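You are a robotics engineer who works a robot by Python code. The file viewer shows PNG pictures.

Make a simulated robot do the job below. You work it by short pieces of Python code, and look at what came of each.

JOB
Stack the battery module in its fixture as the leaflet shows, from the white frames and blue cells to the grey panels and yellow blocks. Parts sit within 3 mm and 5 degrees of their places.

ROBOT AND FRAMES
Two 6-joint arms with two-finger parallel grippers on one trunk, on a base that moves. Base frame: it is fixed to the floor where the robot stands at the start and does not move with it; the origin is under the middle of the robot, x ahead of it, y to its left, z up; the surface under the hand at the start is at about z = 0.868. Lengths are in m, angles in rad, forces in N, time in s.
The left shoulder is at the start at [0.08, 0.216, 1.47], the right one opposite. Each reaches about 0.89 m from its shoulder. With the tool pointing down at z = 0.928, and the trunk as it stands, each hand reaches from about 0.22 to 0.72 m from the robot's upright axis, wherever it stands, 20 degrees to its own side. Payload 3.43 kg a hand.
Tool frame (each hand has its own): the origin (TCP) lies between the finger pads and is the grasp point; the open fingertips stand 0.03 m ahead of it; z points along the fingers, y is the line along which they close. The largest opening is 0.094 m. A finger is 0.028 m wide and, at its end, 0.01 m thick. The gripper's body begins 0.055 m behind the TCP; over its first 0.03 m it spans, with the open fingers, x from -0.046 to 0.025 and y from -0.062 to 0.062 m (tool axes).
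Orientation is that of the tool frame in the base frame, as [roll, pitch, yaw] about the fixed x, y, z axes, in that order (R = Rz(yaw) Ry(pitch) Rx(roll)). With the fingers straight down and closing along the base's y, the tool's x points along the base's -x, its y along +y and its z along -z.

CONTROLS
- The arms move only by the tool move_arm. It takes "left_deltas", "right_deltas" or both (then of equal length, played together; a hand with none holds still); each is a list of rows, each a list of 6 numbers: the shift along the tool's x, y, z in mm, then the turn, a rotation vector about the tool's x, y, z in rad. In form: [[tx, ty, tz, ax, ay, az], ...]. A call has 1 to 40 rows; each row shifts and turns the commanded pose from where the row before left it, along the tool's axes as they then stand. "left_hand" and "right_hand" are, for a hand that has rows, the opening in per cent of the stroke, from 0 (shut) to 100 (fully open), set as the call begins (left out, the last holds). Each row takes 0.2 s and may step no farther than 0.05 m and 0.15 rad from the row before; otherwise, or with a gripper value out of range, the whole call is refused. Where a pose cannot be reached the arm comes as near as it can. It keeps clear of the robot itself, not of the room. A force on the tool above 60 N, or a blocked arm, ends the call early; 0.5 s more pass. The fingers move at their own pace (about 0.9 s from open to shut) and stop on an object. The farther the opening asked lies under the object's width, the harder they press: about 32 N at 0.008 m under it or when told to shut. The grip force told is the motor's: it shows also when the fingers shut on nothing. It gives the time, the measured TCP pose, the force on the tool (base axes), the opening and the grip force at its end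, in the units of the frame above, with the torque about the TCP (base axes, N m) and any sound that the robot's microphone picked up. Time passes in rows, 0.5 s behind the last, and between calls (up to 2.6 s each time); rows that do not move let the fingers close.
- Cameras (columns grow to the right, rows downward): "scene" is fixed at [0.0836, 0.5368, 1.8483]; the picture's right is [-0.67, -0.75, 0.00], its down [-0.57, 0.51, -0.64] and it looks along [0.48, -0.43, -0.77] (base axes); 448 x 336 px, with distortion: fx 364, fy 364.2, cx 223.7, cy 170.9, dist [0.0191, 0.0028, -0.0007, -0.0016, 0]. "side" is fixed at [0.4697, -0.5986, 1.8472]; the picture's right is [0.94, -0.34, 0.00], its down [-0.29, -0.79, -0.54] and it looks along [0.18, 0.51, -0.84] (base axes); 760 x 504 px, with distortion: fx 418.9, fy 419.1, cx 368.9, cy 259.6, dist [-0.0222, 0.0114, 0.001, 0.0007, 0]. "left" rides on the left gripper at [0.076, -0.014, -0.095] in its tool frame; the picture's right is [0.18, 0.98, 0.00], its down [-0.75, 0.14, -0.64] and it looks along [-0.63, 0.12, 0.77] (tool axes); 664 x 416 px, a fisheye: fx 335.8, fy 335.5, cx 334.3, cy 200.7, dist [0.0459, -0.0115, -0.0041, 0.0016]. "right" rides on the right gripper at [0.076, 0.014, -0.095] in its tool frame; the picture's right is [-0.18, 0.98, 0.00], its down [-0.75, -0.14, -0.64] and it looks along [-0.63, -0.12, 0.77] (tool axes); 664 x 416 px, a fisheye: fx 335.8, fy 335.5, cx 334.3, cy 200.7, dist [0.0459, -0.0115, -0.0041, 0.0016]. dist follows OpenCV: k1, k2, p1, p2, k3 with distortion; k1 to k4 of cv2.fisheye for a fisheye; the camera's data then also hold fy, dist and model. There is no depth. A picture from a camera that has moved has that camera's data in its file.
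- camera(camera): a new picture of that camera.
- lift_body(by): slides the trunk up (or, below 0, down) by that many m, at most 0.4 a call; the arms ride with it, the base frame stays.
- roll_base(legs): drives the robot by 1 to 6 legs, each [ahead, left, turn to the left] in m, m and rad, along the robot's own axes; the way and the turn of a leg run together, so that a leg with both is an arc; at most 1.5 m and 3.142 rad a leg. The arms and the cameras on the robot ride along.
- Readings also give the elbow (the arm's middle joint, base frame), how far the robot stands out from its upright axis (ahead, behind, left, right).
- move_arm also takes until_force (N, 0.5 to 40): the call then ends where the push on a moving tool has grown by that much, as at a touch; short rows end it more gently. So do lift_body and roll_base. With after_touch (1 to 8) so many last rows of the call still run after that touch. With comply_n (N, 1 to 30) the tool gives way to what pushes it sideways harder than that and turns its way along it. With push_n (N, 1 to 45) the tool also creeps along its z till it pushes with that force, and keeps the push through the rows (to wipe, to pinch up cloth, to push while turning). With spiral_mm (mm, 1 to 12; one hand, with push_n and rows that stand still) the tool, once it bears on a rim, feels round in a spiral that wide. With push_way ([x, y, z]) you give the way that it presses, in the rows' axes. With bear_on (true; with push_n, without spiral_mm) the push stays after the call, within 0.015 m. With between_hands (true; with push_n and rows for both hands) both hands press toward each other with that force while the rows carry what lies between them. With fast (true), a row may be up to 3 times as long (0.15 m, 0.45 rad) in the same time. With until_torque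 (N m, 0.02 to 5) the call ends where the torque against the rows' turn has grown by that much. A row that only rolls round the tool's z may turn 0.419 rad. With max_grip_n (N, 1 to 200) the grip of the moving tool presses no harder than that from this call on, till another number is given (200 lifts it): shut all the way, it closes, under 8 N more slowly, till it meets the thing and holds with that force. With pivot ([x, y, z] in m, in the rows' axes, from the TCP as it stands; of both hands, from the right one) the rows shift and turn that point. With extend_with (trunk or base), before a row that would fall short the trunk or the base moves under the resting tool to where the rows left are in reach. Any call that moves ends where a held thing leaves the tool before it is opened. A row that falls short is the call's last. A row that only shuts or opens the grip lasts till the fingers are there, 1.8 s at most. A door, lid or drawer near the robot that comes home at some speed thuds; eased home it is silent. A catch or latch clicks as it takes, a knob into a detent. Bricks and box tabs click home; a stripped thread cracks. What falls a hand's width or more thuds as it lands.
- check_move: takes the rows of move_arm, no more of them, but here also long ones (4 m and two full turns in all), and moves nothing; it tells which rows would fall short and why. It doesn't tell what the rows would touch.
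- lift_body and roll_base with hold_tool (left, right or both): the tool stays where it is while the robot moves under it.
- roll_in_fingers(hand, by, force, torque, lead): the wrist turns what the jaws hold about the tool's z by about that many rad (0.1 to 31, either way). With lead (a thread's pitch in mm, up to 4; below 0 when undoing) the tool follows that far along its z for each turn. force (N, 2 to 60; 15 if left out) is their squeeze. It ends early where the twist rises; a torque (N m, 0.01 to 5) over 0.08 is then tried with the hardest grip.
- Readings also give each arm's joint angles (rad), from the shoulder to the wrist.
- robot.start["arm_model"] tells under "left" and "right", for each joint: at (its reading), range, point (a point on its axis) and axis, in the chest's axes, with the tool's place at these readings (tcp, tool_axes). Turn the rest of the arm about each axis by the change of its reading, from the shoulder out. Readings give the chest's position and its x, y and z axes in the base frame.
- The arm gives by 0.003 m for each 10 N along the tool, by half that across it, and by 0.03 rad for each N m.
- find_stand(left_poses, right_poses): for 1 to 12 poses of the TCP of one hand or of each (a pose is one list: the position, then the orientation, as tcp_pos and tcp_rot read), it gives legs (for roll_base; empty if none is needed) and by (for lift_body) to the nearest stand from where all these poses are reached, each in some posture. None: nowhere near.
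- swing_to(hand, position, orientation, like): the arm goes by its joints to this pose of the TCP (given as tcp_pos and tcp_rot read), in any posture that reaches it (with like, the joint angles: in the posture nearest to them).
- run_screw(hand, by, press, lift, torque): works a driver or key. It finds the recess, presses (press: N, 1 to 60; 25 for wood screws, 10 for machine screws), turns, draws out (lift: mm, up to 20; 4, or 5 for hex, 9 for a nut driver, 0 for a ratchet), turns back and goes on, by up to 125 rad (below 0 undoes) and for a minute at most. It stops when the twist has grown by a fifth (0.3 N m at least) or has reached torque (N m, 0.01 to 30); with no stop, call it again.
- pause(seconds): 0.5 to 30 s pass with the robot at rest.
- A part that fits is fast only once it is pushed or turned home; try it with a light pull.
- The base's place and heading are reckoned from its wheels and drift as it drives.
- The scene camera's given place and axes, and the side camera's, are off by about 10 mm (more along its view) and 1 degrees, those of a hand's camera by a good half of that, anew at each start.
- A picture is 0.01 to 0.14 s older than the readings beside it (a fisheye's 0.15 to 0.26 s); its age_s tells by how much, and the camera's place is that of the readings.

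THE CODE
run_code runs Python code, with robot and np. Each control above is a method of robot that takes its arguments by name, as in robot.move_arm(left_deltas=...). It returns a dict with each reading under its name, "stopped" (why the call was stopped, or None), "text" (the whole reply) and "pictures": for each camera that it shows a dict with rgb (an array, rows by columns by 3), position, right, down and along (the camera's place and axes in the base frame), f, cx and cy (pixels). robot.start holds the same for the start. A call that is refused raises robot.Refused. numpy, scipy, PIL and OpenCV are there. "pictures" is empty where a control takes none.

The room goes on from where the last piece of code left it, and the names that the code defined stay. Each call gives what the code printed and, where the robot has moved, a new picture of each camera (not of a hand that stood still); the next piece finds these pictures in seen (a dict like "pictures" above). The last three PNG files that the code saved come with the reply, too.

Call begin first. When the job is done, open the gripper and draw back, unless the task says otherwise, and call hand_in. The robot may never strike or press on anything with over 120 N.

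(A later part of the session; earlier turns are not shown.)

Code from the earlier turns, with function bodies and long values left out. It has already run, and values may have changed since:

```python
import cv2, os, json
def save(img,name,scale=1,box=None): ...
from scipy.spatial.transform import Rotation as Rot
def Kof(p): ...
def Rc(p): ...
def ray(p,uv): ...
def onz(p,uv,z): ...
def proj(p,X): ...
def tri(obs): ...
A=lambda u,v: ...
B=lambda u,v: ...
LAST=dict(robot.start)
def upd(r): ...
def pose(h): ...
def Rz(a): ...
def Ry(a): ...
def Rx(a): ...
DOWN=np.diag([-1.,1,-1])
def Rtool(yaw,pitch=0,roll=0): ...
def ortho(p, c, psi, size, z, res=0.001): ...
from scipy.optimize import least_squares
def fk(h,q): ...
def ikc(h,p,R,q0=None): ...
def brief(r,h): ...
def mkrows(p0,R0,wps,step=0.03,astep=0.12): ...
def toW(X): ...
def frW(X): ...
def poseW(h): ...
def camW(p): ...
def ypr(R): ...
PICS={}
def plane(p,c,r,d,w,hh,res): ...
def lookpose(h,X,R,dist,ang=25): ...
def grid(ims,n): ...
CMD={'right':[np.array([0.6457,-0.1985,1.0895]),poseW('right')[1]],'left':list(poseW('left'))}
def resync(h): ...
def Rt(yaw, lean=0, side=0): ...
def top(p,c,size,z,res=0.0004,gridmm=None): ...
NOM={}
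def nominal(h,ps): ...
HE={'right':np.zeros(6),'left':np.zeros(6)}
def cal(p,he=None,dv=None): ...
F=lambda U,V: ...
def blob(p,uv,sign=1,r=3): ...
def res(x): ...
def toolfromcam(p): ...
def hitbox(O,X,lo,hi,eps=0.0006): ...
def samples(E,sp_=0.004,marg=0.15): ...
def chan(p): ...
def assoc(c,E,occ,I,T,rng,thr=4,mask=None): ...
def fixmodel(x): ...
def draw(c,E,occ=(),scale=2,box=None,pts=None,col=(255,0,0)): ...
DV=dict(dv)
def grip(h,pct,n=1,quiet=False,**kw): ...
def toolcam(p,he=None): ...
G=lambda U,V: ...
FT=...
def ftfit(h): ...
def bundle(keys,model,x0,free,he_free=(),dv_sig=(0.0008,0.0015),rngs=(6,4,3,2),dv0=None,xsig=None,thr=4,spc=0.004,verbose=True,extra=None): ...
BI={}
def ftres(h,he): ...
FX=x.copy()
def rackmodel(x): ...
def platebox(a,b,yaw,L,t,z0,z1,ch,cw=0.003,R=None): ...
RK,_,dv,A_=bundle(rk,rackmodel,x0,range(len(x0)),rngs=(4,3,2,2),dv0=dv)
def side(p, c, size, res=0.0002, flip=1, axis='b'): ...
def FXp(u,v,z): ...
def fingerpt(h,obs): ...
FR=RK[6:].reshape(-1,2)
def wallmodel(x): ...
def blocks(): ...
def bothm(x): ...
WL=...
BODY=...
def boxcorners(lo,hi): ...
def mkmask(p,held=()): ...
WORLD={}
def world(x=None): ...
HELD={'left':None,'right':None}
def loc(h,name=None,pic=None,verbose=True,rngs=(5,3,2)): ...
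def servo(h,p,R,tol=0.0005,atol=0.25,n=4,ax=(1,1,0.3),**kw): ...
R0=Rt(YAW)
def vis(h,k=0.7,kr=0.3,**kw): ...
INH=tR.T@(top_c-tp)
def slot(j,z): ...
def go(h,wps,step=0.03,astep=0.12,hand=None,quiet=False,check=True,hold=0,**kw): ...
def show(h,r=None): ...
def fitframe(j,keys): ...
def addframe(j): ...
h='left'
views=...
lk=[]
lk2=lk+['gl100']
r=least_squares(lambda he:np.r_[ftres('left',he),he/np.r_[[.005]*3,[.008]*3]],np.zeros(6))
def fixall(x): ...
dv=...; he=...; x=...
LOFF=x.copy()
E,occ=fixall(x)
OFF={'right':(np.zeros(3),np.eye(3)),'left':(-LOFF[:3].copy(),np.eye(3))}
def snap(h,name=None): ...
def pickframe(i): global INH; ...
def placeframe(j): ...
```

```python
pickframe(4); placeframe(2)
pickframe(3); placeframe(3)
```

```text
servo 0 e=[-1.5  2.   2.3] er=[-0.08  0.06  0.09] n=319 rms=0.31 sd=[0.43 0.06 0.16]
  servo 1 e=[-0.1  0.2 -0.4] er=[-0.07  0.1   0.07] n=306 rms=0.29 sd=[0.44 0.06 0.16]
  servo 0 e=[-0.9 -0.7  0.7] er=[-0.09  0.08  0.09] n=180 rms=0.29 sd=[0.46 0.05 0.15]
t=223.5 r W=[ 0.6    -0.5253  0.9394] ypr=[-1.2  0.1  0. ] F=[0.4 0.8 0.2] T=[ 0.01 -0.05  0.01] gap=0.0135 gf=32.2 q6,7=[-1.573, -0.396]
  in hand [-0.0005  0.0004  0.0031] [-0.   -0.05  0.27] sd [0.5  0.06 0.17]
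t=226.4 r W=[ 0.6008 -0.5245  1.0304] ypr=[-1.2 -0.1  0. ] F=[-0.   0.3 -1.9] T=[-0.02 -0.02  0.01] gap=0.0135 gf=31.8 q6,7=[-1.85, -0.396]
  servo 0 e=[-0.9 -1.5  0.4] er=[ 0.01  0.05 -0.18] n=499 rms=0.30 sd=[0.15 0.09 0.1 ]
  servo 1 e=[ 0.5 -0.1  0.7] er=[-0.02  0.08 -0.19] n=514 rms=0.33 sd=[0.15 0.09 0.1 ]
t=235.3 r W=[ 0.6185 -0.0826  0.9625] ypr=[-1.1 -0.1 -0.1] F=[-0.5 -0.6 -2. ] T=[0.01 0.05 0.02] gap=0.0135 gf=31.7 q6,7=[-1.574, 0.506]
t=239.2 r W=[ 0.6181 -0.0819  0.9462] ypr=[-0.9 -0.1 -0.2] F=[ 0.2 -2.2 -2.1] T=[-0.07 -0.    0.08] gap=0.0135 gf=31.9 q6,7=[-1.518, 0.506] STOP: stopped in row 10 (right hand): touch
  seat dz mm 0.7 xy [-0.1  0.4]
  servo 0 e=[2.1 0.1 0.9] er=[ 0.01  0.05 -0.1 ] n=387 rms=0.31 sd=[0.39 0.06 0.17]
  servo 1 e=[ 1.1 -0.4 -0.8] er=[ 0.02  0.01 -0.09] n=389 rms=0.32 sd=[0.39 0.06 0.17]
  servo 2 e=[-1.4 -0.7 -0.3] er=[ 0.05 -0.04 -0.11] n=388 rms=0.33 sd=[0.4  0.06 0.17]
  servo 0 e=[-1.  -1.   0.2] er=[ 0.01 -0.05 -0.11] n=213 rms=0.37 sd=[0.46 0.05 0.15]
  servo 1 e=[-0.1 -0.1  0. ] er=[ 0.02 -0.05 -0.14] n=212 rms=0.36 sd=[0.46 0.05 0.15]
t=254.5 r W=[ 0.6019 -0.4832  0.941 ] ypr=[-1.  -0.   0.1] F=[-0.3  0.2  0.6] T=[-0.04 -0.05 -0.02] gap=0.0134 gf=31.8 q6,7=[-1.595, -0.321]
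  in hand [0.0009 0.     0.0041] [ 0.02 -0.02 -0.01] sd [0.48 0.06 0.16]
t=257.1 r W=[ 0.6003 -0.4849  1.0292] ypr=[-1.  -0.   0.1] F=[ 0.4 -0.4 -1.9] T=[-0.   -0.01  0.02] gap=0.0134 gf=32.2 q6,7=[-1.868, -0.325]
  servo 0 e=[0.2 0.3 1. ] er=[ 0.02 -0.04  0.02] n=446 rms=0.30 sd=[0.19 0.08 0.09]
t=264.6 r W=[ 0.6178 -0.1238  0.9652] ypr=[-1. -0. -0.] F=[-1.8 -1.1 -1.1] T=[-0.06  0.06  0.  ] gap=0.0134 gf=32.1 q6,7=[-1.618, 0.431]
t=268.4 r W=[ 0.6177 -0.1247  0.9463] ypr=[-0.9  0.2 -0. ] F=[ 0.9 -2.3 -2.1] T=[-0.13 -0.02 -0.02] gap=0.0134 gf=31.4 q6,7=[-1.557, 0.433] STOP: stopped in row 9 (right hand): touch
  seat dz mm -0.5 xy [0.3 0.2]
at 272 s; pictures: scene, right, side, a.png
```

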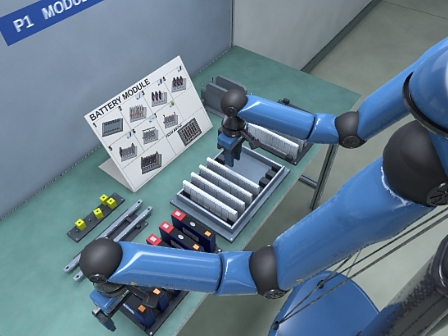

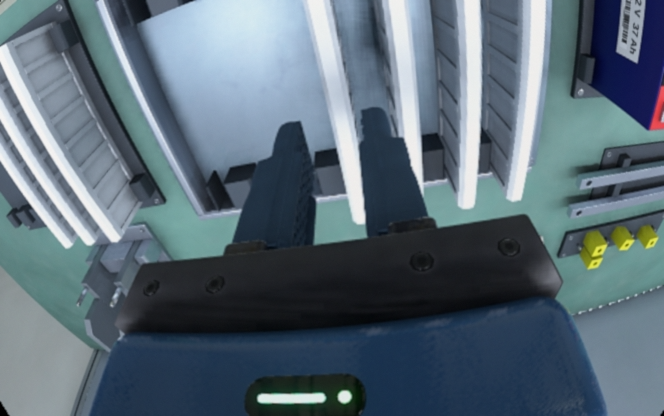

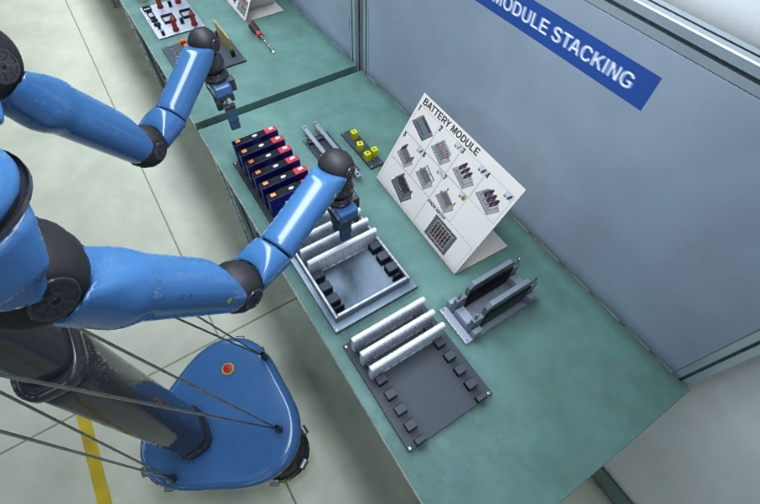

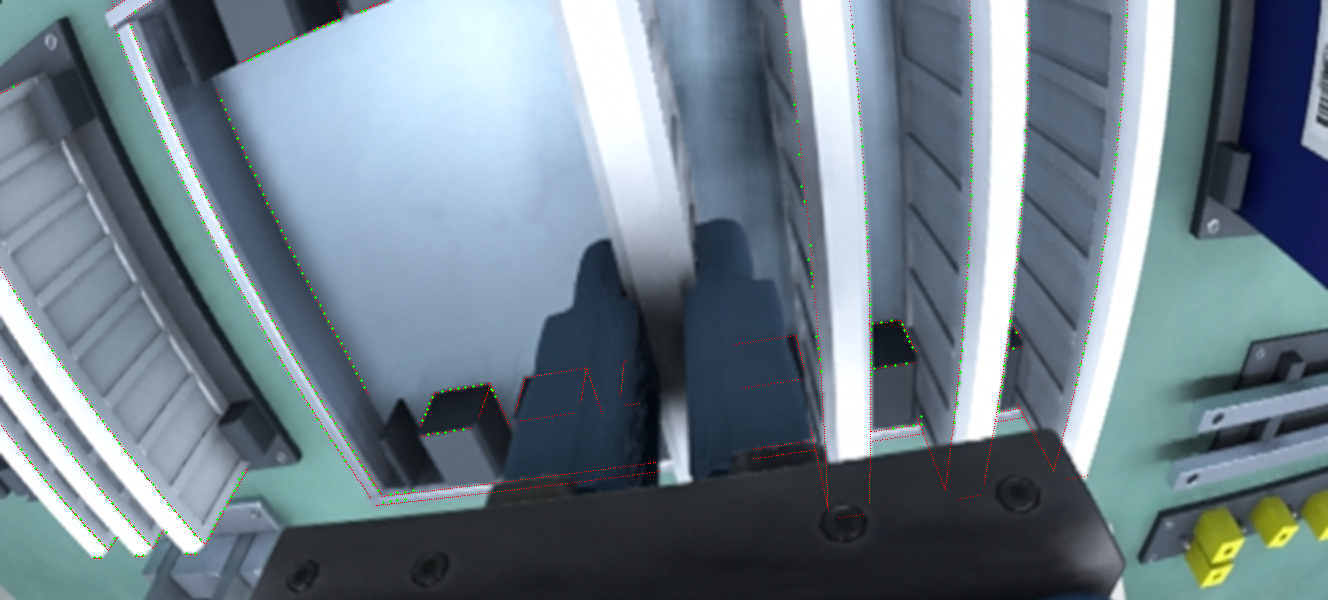

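```python
def rect(a,b,yaw,hu,hv,z):
    R=Rz(yaw); o=np.array([a,b,0]); E=[]
    for s in(-1,1): E+=[[(s*hu,-hv,z),(s*hu,hv,z)],[(-hu,s*hv,z),(hu,s*hv,z)]]
    return np.array(E)@R.T+o
WORLD0={'blocks':blocks(),'walls':wallmodel(WL)}
for i in range(7): WORLD0['fr%d'%i]=platebox(FR[i,0],FR[i,1],*RK[:6])
def w0(): return np.concatenate([v[0] for v in WORLD0.values()]),[o for v in WORLD0.values() for o in v[1]]
def m(x):
    E,occ=w0(); return np.concatenate([E,rect(*x)]),occ
ks=['rk%d'%i for i in range(5)]+['fr0','fr1','fr3','fr4','fr6','fr10']
RP,_,dv,_=bundle(ks,m,[0.601,-0.484,-0.0164,0.119,0.148,0.868],range(6),rngs=(6,4,3,2),dv0=DV)
WORLD['rackplate']=(rect(*RP),[])
E,occ=m(RP)
save(grid([draw(cal(PICS[k],None,dv[k]),E,occ,2,(0,0,480,270)) for k in ['rk0','rk2','rk3','fr1']],2),'b.png')
pickframe(2); placeframe(4)
pickframe(1); placeframe(5)
```

```text
n [958, 935, 579, 502, 746, 1058, 720, 909, 515, 796, 775] rms 0.28
x [ 0.6024 -0.4845 -0.0151  0.1216  0.1443  0.8603]
sd(mm) [0.12 0.1  0.49 0.11 0.1  0.17]
  servo 0 e=[-0.4  1.  -0.9] er=[ 0.24 -0.04 -0.1 ] n=451 rms=0.48 sd=[0.35 0.08 0.15]
  servo 1 e=[-0.3 -1.4  0.2] er=[ 0.03 -0.06 -0.19] n=450 rms=0.46 sd=[0.34 0.06 0.18]
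  servo 2 e=[ 0.7 -1.1 -2.8] er=[ 0.3  -0.07 -0.06] n=450 rms=0.46 sd=[0.33 0.08 0.12]
  servo 0 e=[ 1.1  0.5 -0.2] er=[ 0.32 -0.04 -0.13] n=334 rms=0.49 sd=[0.25 0.08 0.08]
  servo 1 e=[-0.4 -0.8  2.2] er=[-0.18 -0.02 -0.14] n=311 rms=0.35 sd=[0.39 0.05 0.15]
t=282.5 r W=[ 0.6031 -0.4444  0.9419] ypr=[-0.5 -0.1 -0.2] F=[-0.2 -0.2 -0.2] T=[ 0.    0.02 -0.03] gap=0.0134 gf=32.2 q6,7=[-1.614, -0.248]
  in hand [ 0.0008 -0.      0.0026] [-0.34 -0.04 -0.42] sd [0.27 0.06 0.08]
t=285.2 r W=[ 0.6021 -0.4442  1.0319] ypr=[-0.5 -0.1 -0.2] F=[-0.4  0.7 -1.6] T=[-0.02  0.04 -0.03] gap=0.0134 gf=32.2 q6,7=[-1.89, -0.248]
  servo 0 e=[-1.1 -0.5 -0.2] er=[-0.17  0.1  -0.04] n=541 rms=0.35 sd=[0.2  0.08 0.06]
  servo 1 e=[-0.8 -0.2  0. ] er=[-0.19  0.11 -0.03] n=542 rms=0.35 sd=[0.21 0.08 0.06]
  servo 2 e=[0.4 0.4 0.1] er=[-0.16  0.09 -0.03] n=548 rms=0.36 sd=[0.2  0.08 0.06]
t=293.8 r W=[ 0.6172 -0.1655  0.9625] ypr=[-0.9 -0.1 -0.1] F=[-0.5  0.  -0.8] T=[ 0.02 -0.01 -0.01] gap=0.0134 gf=32.1 q6,7=[-1.642, 0.356]
t=297.0 r W=[ 0.6171 -0.1653  0.9479] ypr=[-1.  -0.  -0.3] F=[ 0.9 -2.8 -1.4] T=[-0.12 -0.03  0.04] gap=0.0134 gf=32.4 q6,7=[-1.593, 0.358] STOP: stopped in row 7 (right hand): touch
  seat dz mm 1.7 xy [-0.6  0.3]
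  servo 0 e=[-0.3  2.  -0.6] er=[ 0.4  -0.04  0.01] n=434 rms=0.54 sd=[0.23 0.1  0.13]
  servo 1 e=[ 0.5 -0.3 -0.1] er=[ 0.39 -0.01 -0.02] n=438 rms=0.54 sd=[0.24 0.1  0.12]
  servo 0 e=[-0.4  0.5 -1.4] er=[ 0.06 -0.25 -0.02] n=295 rms=0.54 sd=[0.19 0.08 0.1 ]
t=308.8 r W=[ 0.6032 -0.4043  0.9422] ypr=[-0.9  0.3 -0.5] F=[ 0.2 -0.7  0.4] T=[-0.02  0.02 -0.02] gap=0.0133 gf=32.1 q6,7=[-1.621, -0.15]
  in hand [-0.0002 -0.0008  0.0021] [0.04 0.28 0.06] sd [0.19 0.08 0.1 ]
t=311.5 r W=[ 0.6038 -0.4066  1.032 ] ypr=[-0.9  0.3 -0.5] F=[-0.1 -0.2 -2.2] T=[-0.   -0.02 -0.03] gap=0.0133 gf=32.1 q6,7=[-1.897, -0.155]
  servo 0 e=[-1.6 -2.9  1.6] er=[-0.31  0.37 -0.02] n=519 rms=0.36 sd=[0.23 0.07 0.06]
  servo 1 e=[-1.8 -0.5 -0.3] er=[-0.07 -0.05  0.03] n=515 rms=0.37 sd=[0.26 0.07 0.06]
  servo 2 e=[ 1.5 -0.3  1.1] er=[-0.03 -0.11 -0.05] n=514 rms=0.38 sd=[0.25 0.07 0.06]
  servo 3 e=[-0.4  0.  -1. ] er=[-0.06 -0.07  0.03] n=505 rms=0.36 sd=[0.25 0.07 0.06]
t=320.2 r W=[ 0.6152 -0.2069  0.9646] ypr=[-0.9  0.2  0. ] F=[-0.3 -0.  -1.9] T=[-0.02  0.01  0.  ] gap=0.0133 gf=32.2 q6,7=[-1.667, 0.274]
t=324.0 r W=[ 0.617  -0.2057  0.9468] ypr=[-0.9  0.2  0. ] F=[-0.4 -0.6 -2.3] T=[-0.04  0.03 -0.03] gap=0.0133 gf=31.8 q6,7=[-1.611, 0.274] STOP: stopped in row 10 (right hand): touch
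  seat dz mm 1.7 xy [-0.7 -0. ]
at 328 s; pictures: scene, right, side, b.png, a.png
```

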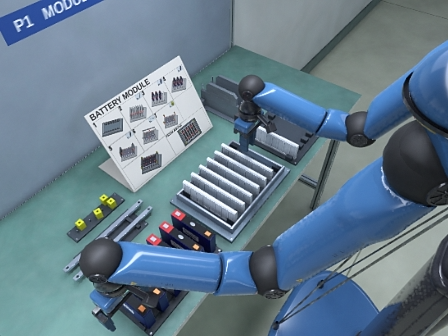

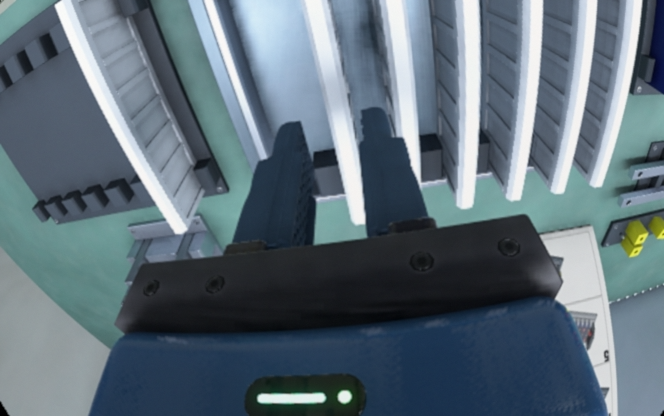

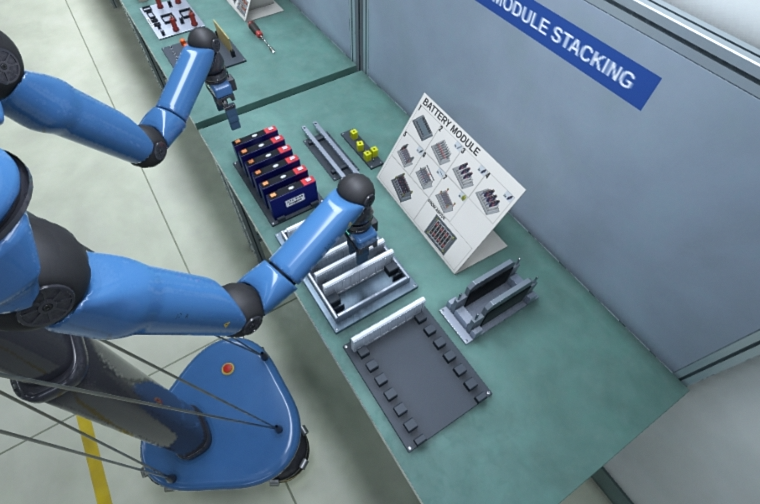

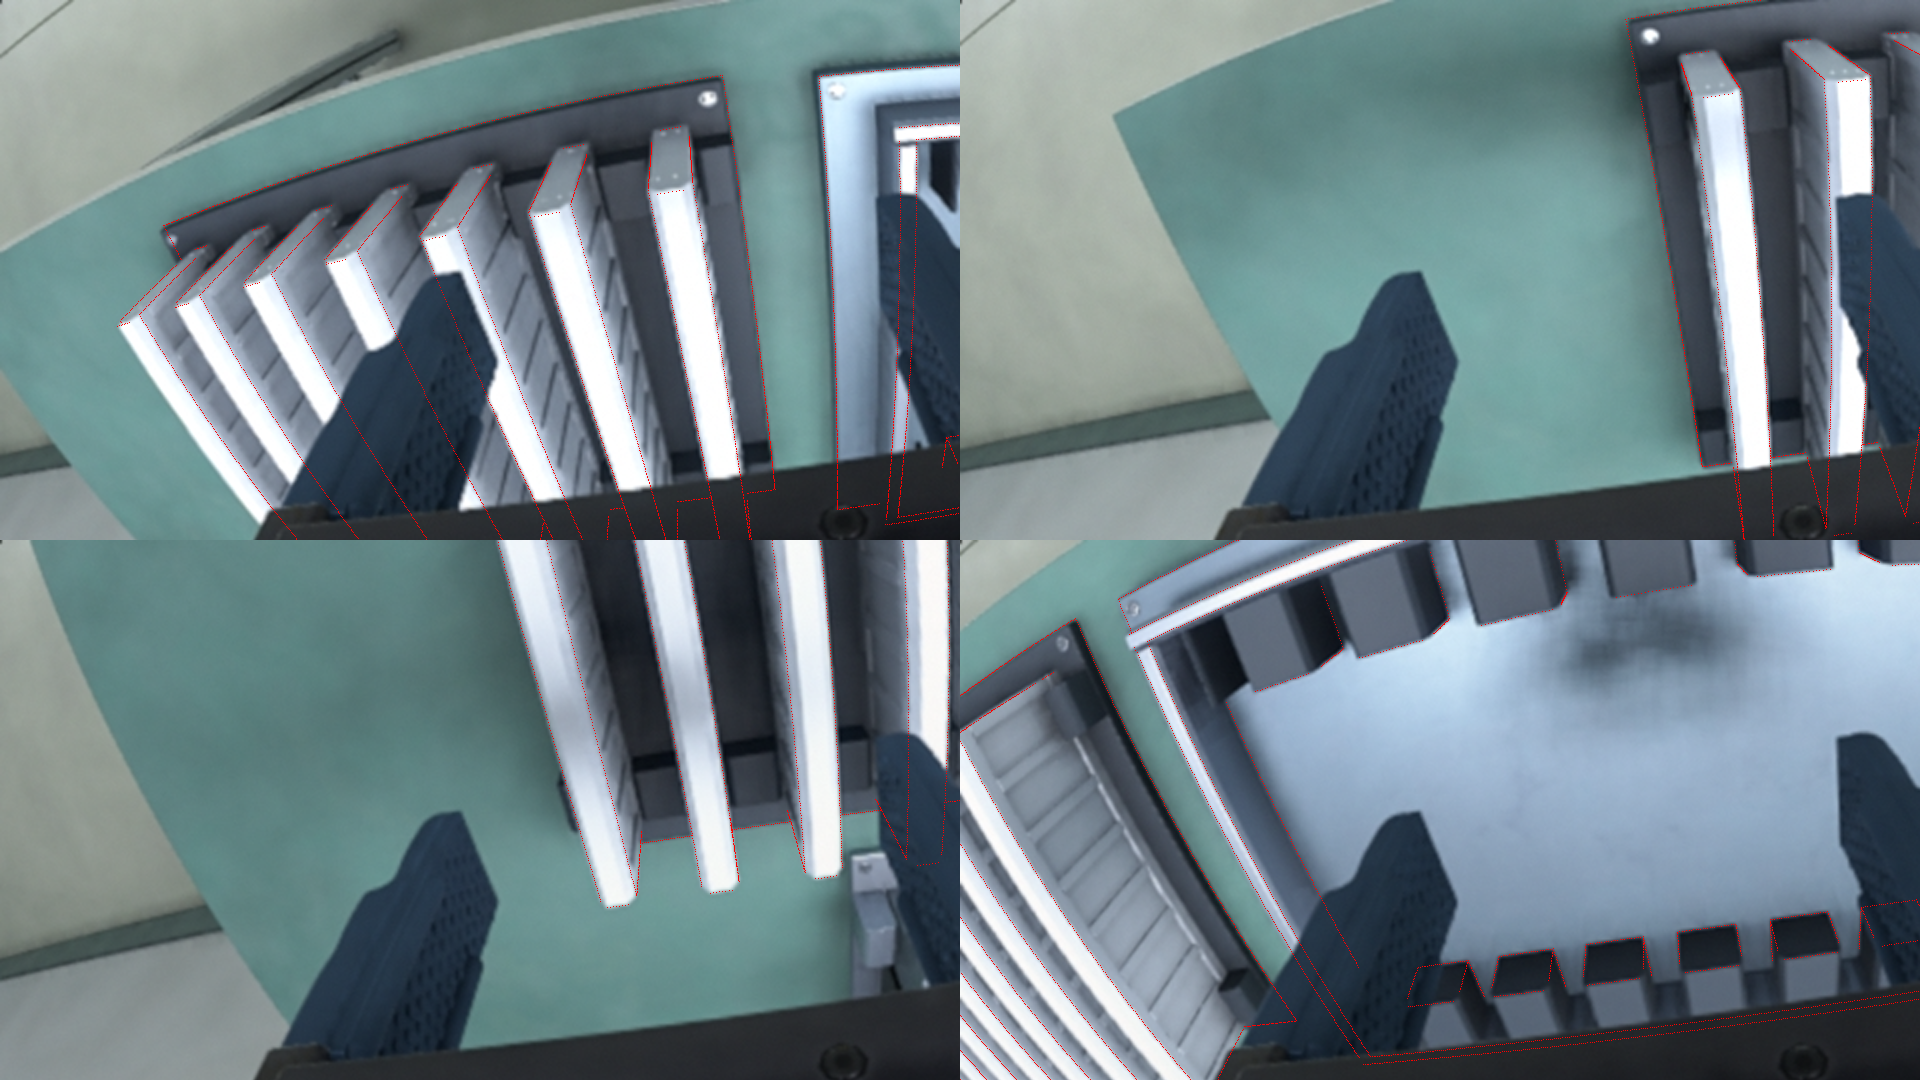

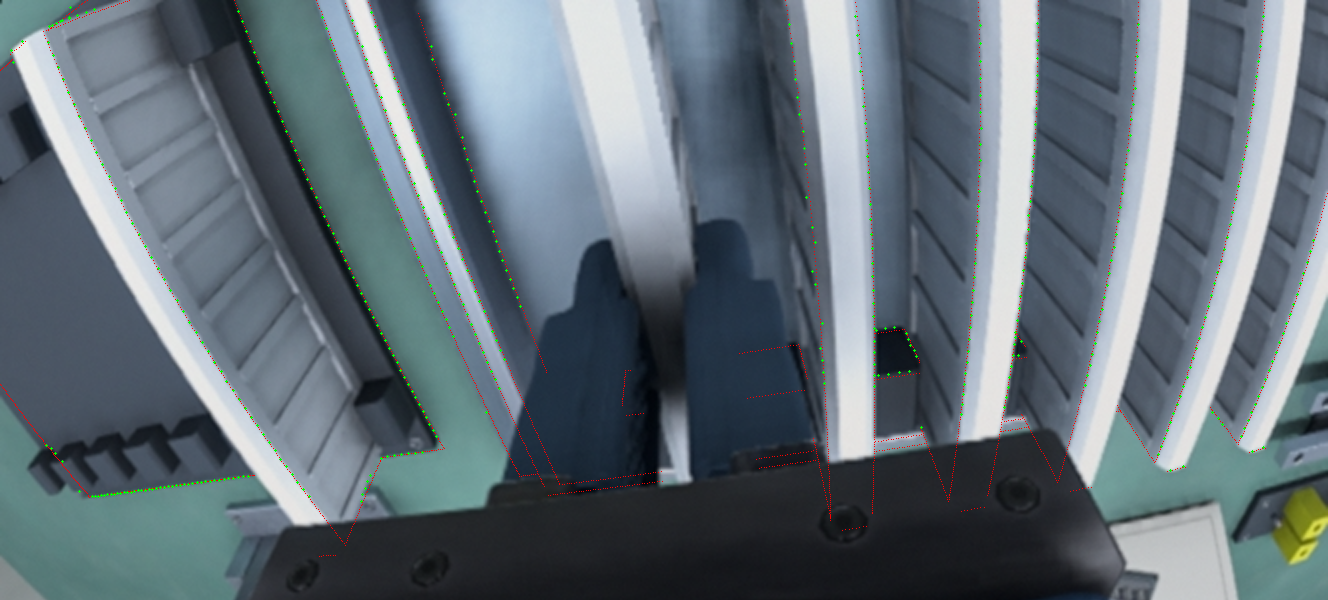

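```python
del WORLD['rackplate']
pickframe(0); placeframe(6)
h='right'
for i,(p,R) in enumerate([((0.49,-0.2,1.03),Rt(0)),((0.49,-0.07,1.03),Rt(0)),((0.65,-0.07,1.05),Rt(0)),((0.65,-0.2,1.05),Rt(0))]):
    go(h,[(p,R)],hold=3,quiet=True,hand=100); loc(h,'fc%d'%i,verbose=False)
def framesmodel(x):
    E=[WORLD['blocks'][0],WORLD['walls'][0]]; occ=WORLD['blocks'][1]+WORLD['walls'][1]
    for j in range(7):
        s=slot(j,0); da,db,dz,dy,dr=x[5*j:5*j+5]
        e,o=platebox(s[0]+da,s[1]+db,0,RK[1],RK[2],FX[3]+dz,FX[3]+dz+0.069,RK[5],R=Rz(FX[2]+dy)@Rx(dr)); E.append(e); occ=occ+o
    return np.concatenate(E),occ
ks=['fc%d'%i for i in range(4)]+['chk6']
FS,_,dv,_=bundle(ks,framesmodel,np.zeros(35),range(35),rngs=(4,3,2),dv0=DV,xsig=[.002,.001,.003,.01,.03]*7,verbose=False)
print(BI['rms']); print(np.c_[FS.reshape(7,5)[:,:3]*1000,np.degrees(FS.reshape(7,5)[:,3:])].round(2))
E,occ=framesmodel(FS)
save(grid([draw(cal(PICS[k],None,dv[k]),E,occ,2,(100,0,580,270)) for k in ks[:4]],2),'b.png')
```

```text
servo 0 e=[ 1.6 -0.1 -1.2] er=[-0.04 -0.12  0.05] n=281 rms=0.39 sd=[0.35 0.1  0.22]
  servo 1 e=[-1.2 -0.2 -0.4] er=[-0.05 -0.22 -0.  ] n=282 rms=0.38 sd=[0.35 0.1  0.22]
  servo 2 e=[ 0.2  0.5 -1. ] er=[-0.04 -0.2   0.01] n=283 rms=0.40 sd=[0.34 0.11 0.22]
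  servo 0 e=[-0.  -0.4  0.5] er=[-0.34  0.28 -0.05] n=188 rms=0.48 sd=[0.46 0.08 0.25]
t=336.6 r W=[ 0.6032 -0.365   0.9411] ypr=[-0.9 -0.1 -0.3] F=[-0.2  0.1 -0.9] T=[0.03 0.04 0.  ] gap=0.0134 gf=32.1 q6,7=[-1.634, -0.063]
  in hand [-0.0001 -0.0001  0.0032] [ 0.33 -0.26  0.02] sd [0.44 0.08 0.22]
t=339.5 r W=[ 0.6043 -0.3643  1.0317] ypr=[-0.9 -0.1 -0.3] F=[-0.2  0.6 -2.1] T=[-0.04  0.01  0.03] gap=0.0134 gf=32.0 q6,7=[-1.906, -0.063]
  servo 0 e=[-2.2 -1.3 -0.9] er=[0.09 0.22 0.08] n=275 rms=0.32 sd=[0.4  0.07 0.11]
  servo 1 e=[-1.2 -0.4  0.5] er=[0.07 0.25 0.03] n=274 rms=0.30 sd=[0.44 0.07 0.11]
  servo 2 e=[ 0.3  0.4 -0.5] er=[-0.34 -0.04  0.03] n=277 rms=0.33 sd=[0.39 0.07 0.11]
t=346.7 r W=[ 0.6156 -0.2501  0.9653] ypr=[-0.9  0.1 -0.1] F=[-3.   0.7 -1.2] T=[-0.04  0.08 -0.01] gap=0.0134 gf=32.3 q6,7=[-1.679, 0.185]
t=350.4 r W=[ 0.616  -0.2485  0.949 ] ypr=[-0.9 -0.2  0. ] F=[-0.3  0.2 -1.8] T=[-0.01 -0.03  0.  ] gap=0.0134 gf=31.7 q6,7=[-1.628, 0.187] STOP: stopped in row 9 (right hand): touch
  seat dz mm 0.7 xy [ 1.  -0.1]
0.2789242762806554
[[ 0.46  0.06  0.88  0.11  0.66]
 [ 0.48  0.2   0.58  0.23  0.16]
 [ 0.2   0.42  0.2  -0.   -0.16]
 [ 0.34  0.53  0.21  0.    0.05]
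 [-1.   -0.09  0.04  0.05 -0.31]
 [ 0.6   0.45  0.11 -0.09 -0.  ]
 [ 0.71  0.29  0.04 -0.08 -0.01]]
at 361 s; pictures: scene, right, side, a.png, b.png
```

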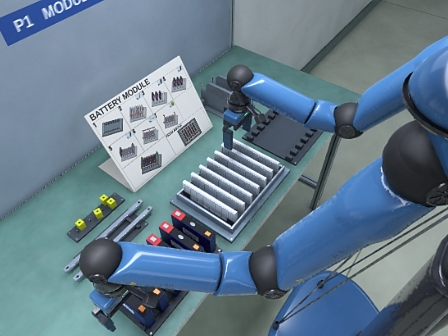

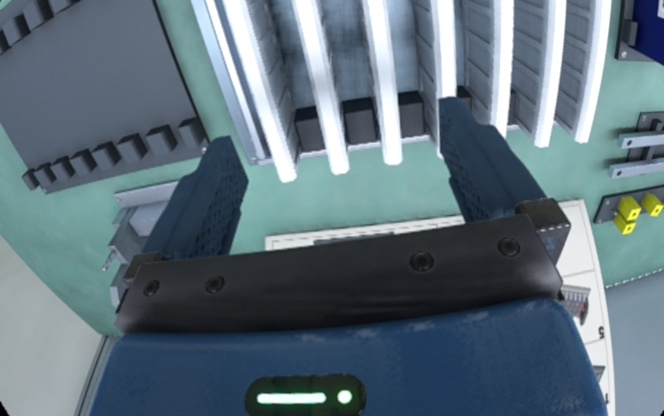

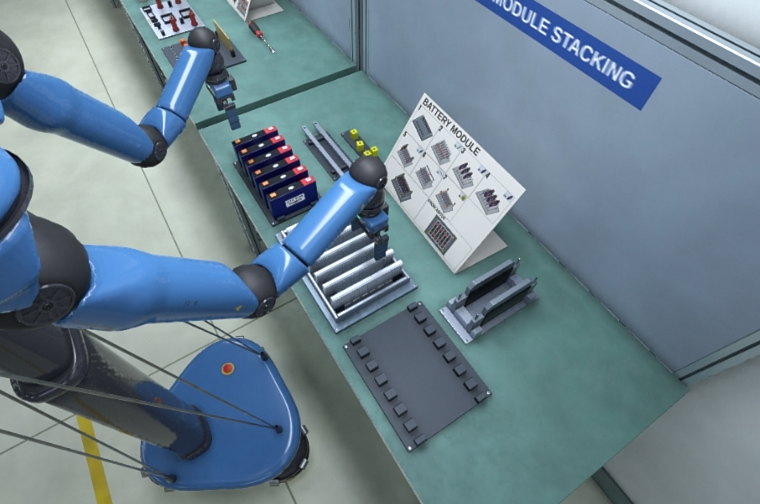

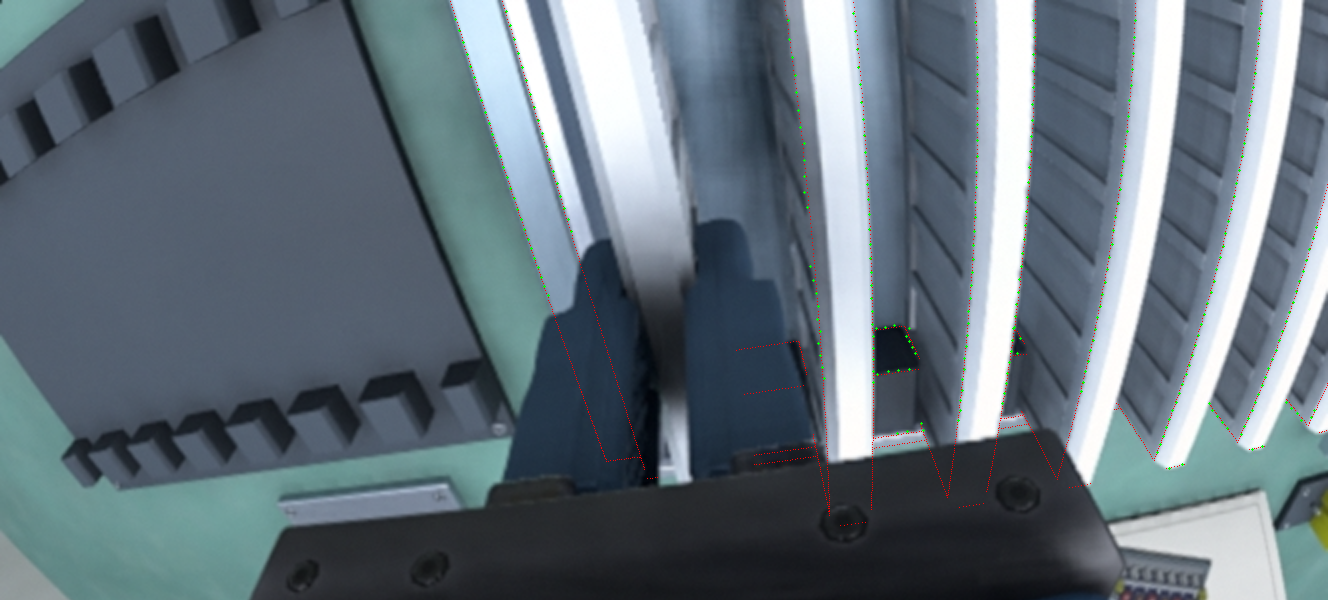

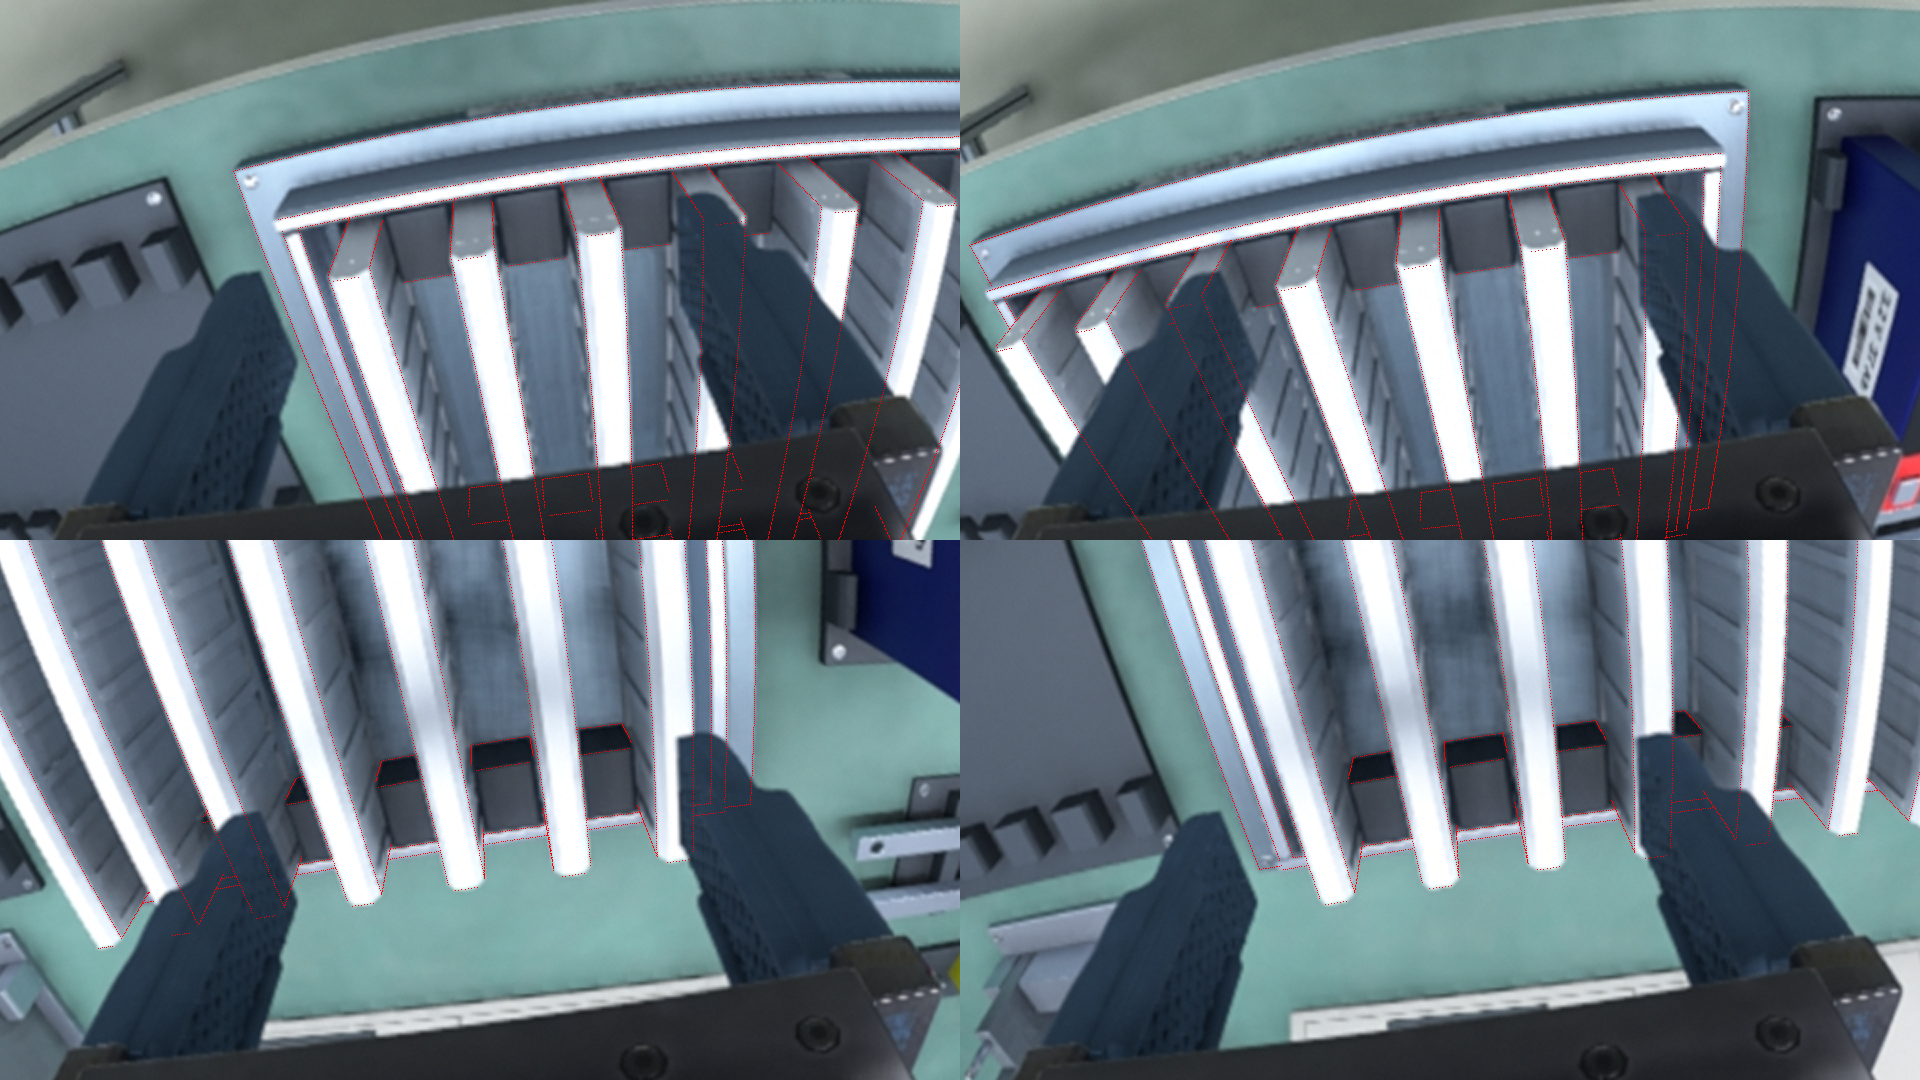

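```python
for j in range(7):
    s=slot(j,0); da,db,dz,dy,dr=FS[5*j:5*j+5]
    WORLD['in%d'%j]=platebox(s[0]+da,s[1]+db,0,RK[1],RK[2],FX[3]+dz,FX[3]+dz+0.069,RK[5],R=Rz(FX[2]+dy)@Rx(dr))
go('right',[((0.60,-0.55,1.05),Rt(0))],quiet=True)
def cellmodel(o,R,s):
    # o: centre of the top face; s: L,t,H,red start,red half width,red end,term u,term hu,term hv,term h
    L,t,H,r0,rw,r1,tu,thu,thv,th=s; E=[]
    E+=[[(r0,-rw,0),(r0,rw,0)],[(r1,-rw,0),(r1,rw,0)],[(r0,-rw,0),(r1,-rw,0)],[(r0,rw,0),(r1,rw,0)]]
    for c in(-tu,tu):
        for k in(-1,1): E+=[[(c+k*thu,-thv,th),(c+k*thu,thv,th)],[(c-thu,k*thv,th),(c+thu,k*thv,th)]]
    for k in(-1,1):
        for q in(-1,1): E.append([(k*L/2,q*t/2,-0.005),(k*L/2,q*t/2,-H+0.02)])
        E.append([(k*L/2,-t/2+0.002,-H),(k*L/2,t/2-0.002,-H)])
    occ=[(o,R,(-L/2,-t/2,-H),(L/2,t/2,-0.0003))]+[(o,R,(c-thu,-thv,0),(c+thu,thv,th-0.0002)) for c in(-tu,tu)]
    return np.array(E)@R.T+o,occ
def cellrack(x):
    E,occ=w0(); E=[E]
    for i in range(6):
        e,o=cellmodel(np.array([x[12+2*i],x[13+2*i],x[11]]),Rz(x[10]),x[:10]); E.append(e); occ=occ+o
    return np.concatenate(E),occ
for i in range(7): WORLD0.pop('fr%d'%i)
WORLD0['in0']=WORLD['in0']
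print(tri([(cal(PICS['ck1']),proj(cal(PICS['ck1']),[0.586,0.2155,0.966])),(cal(PICS['ck5']),proj(cal(PICS['ck5']),[0.591,0.2185,0.966])),(cal(PICS['ck2']),proj(cal(PICS['ck2']),[0.584,0.221,0.966])),(cal(PICS['ck4']),proj(cal(PICS['ck4']),[0.5885,0.225,0.966]))][1:]))
x0=np.r_[0.148,0.026,0.092,0.038,0.012,0.073,0.054,0.008,0.006,0.004,-0.016,0.960,np.ravel([(0.5905+0.0008*i,0.118+0.0513*i) for i in range(6)])]
ck=['ck%d'%i for i in range(7)]
E,occ=cellrack(x0)
save(grid([draw(cal(PICS[k]),E,occ,2,(100,0,580,270)) for k in ['ck1','ck2','ck4','ck5']],2),'a.png')
```

```text
(array([0.5919, 0.2195, 0.9591]), [array([-0.8, -2.9]), array([1.7, 0.9]), array([-1.1,  1.5])])
at 364 s; pictures: scene, right, side, a.png
```

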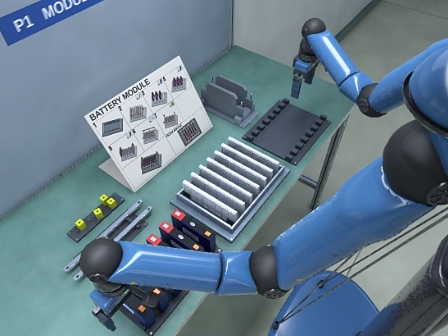

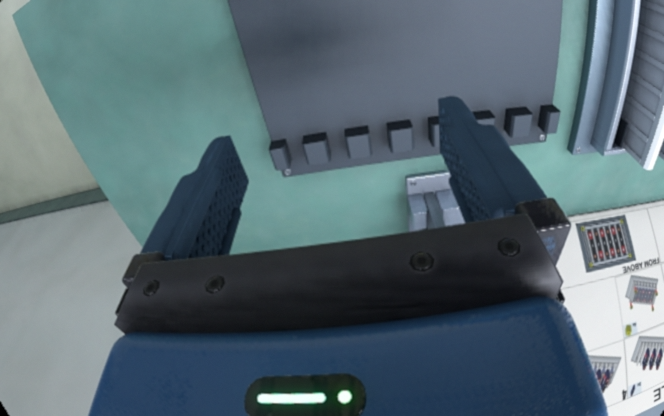

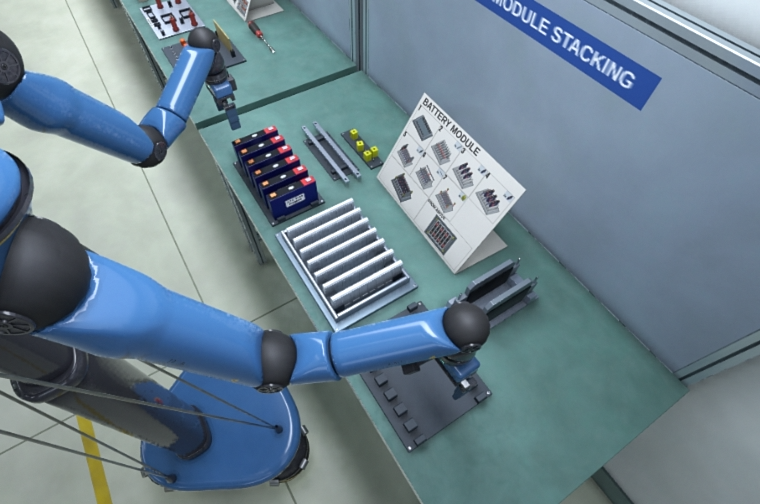

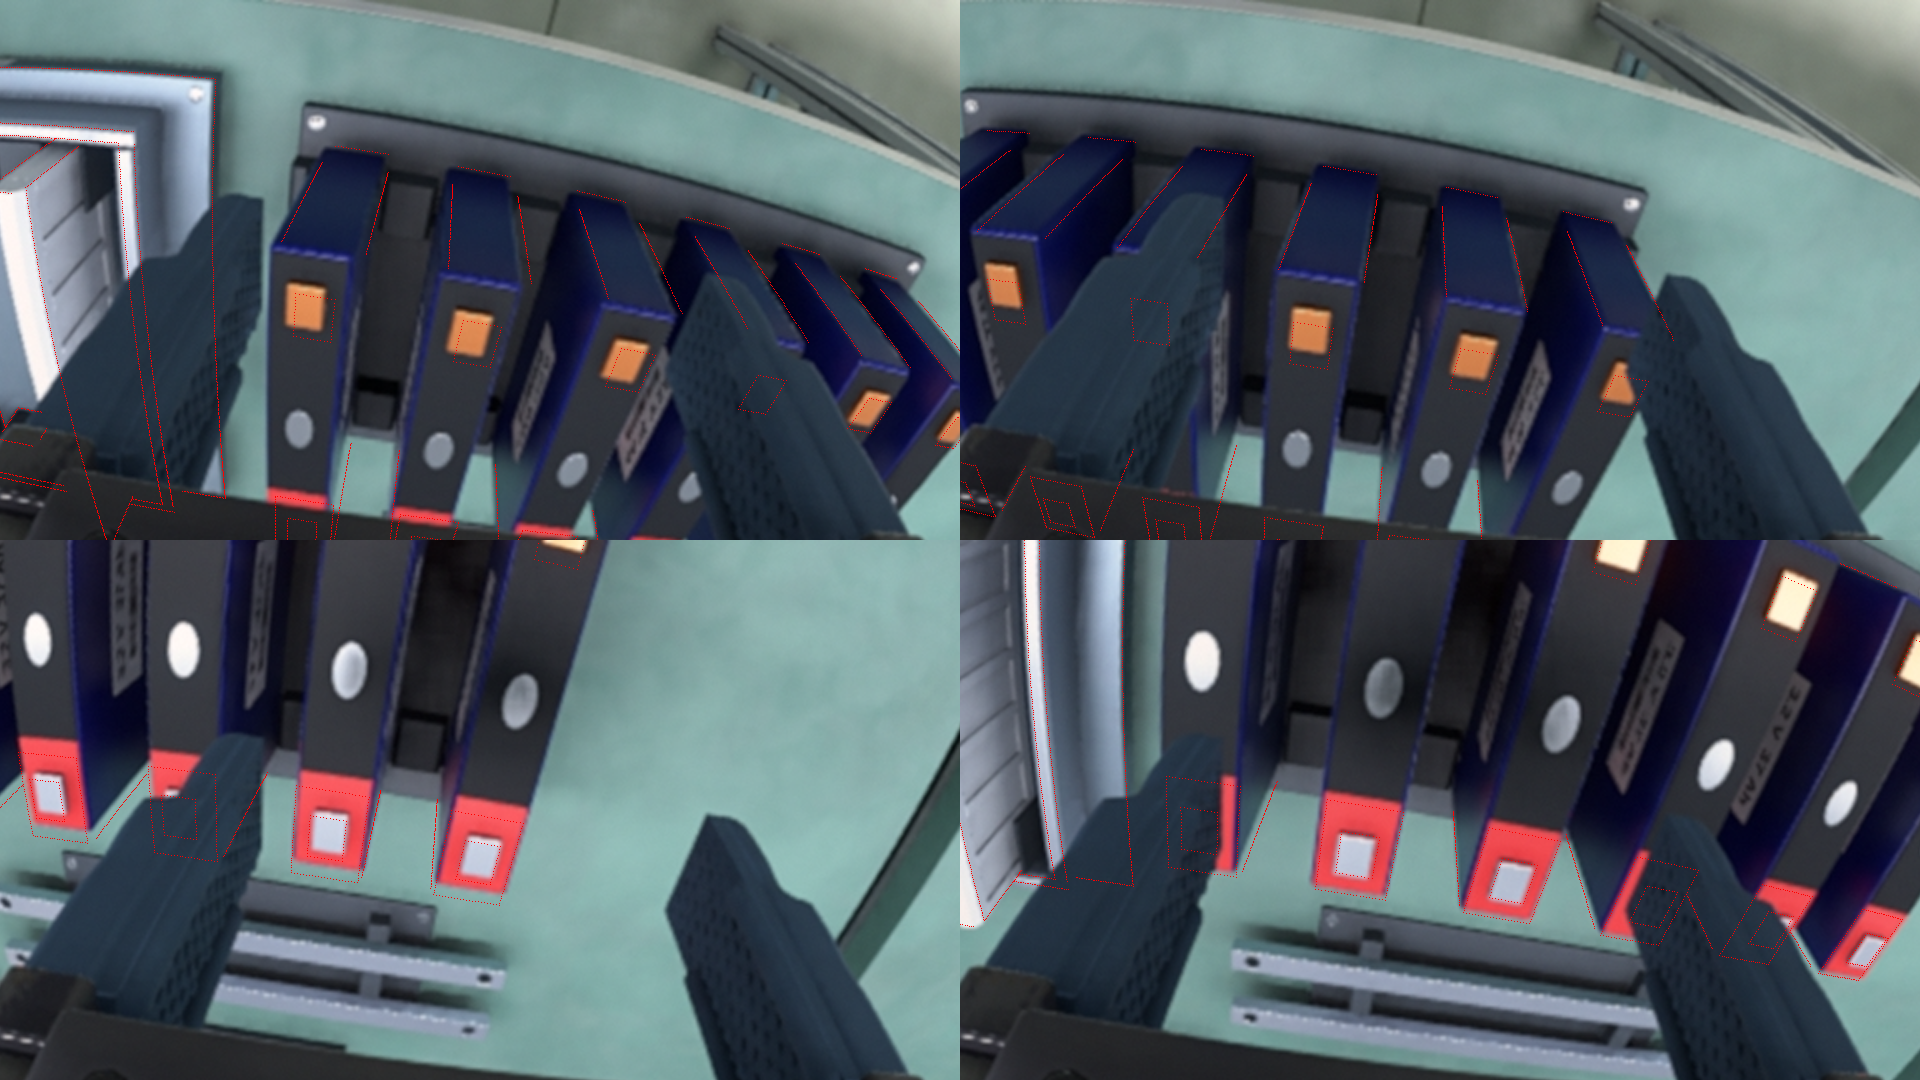

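```python
x0[12::2]-=0.002; x0[13::2]-=0.0005
xs=np.r_[[.002]*10,.01,.004,[.003]*12]
CK,_,dv,_=bundle(ck,cellrack,x0,range(24),rngs=(8,8,6,4,3,2,2),dv_sig=(0.0015,0.002),xsig=xs,thr=3,spc=0.003)
for k in ck: print(k,(dv[k][:3]*1000).round(1),np.degrees(dv[k][3:]).round(2),((PICS[k]['tool'][0]+dv[k][:3]-PICS[k]['read'][0])*1000).round(1))
DV.update(dv)
E,occ=cellrack(CK)
save(grid([draw(cal(PICS[k],None,dv[k]),E,occ,2,(100,0,580,270)) for k in ['ck1','ck2','ck4','ck5']],2),'a.png')
print(CK[12:].reshape(-1,2))
save(grid([cv2.resize((255*(PICS[k]['rgb'][b[1]:b[3],b[0]:b[2]]/255.)**0.55).astype(np.uint8),None,fx=6,fy=6,interpolation=cv2.INTER_CUBIC) for k,b in [('ck1',(220,50,380,170)),('ck3',(200,50,360,170)),('ck0',(370,60,530,180)),('fr2',(500,40,660,160))]],2),'b.png')
```

```text
n [1357, 819, 621, 400, 431, 652, 980] rms 0.34
x [ 0.1471  0.0256  0.0887  0.0361  0.0124  0.0726  0.056   0.0078  0.0059  0.0038 -0.0173  0.9586  0.5893  0.1166  0.5901  0.1686  0.5909  0.2208  0.5917
  0.273   0.5926  0.3249  0.5936  0.3773]
sd(mm) [0.18 0.08 0.26 0.11 0.05 0.13 0.08 0.06 0.05 0.11 0.68 0.19 0.14 0.08 0.15 0.11 0.16 0.14 0.17 0.19 0.18 0.24 0.2  0.29]
ck0 [-1.1 -1.8  0.4] [ 0.06 -0.02  0.13] [-2.1 -1.8 -0.1]
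ck1 [-1.3  2.   0.8] [-0.09 -0.03  0.02] [-3.2  2.5  0.1]
ck2 [0.3 2.3 1.8] [-0.09 -0.05  0.12] [-1.6  1.4 -0.3]
ck3 [-1.4  2.5  1.1] [-0.06 -0.01  0.01] [-1.3  2.4  0.8]
ck4 [1.  1.1 3.1] [0.13 0.11 0.13] [-2.4 -0.   1.9]
ck5 [-0.6  0.3 -0.5] [0.04 0.01 0.03] [-1.9  0.6  0.5]
ck6 [-0.6 -0.5  2.2] [0.14 0.07 0.1 ] [-2.4 -1.2  1.1]
[[0.5893 0.1166]
 [0.5901 0.1686]
 [0.5909 0.2208]
 [0.5917 0.273 ]
 [0.5926 0.3249]
 [0.5936 0.3773]]
at 364 s; pictures: a.png, b.png
```

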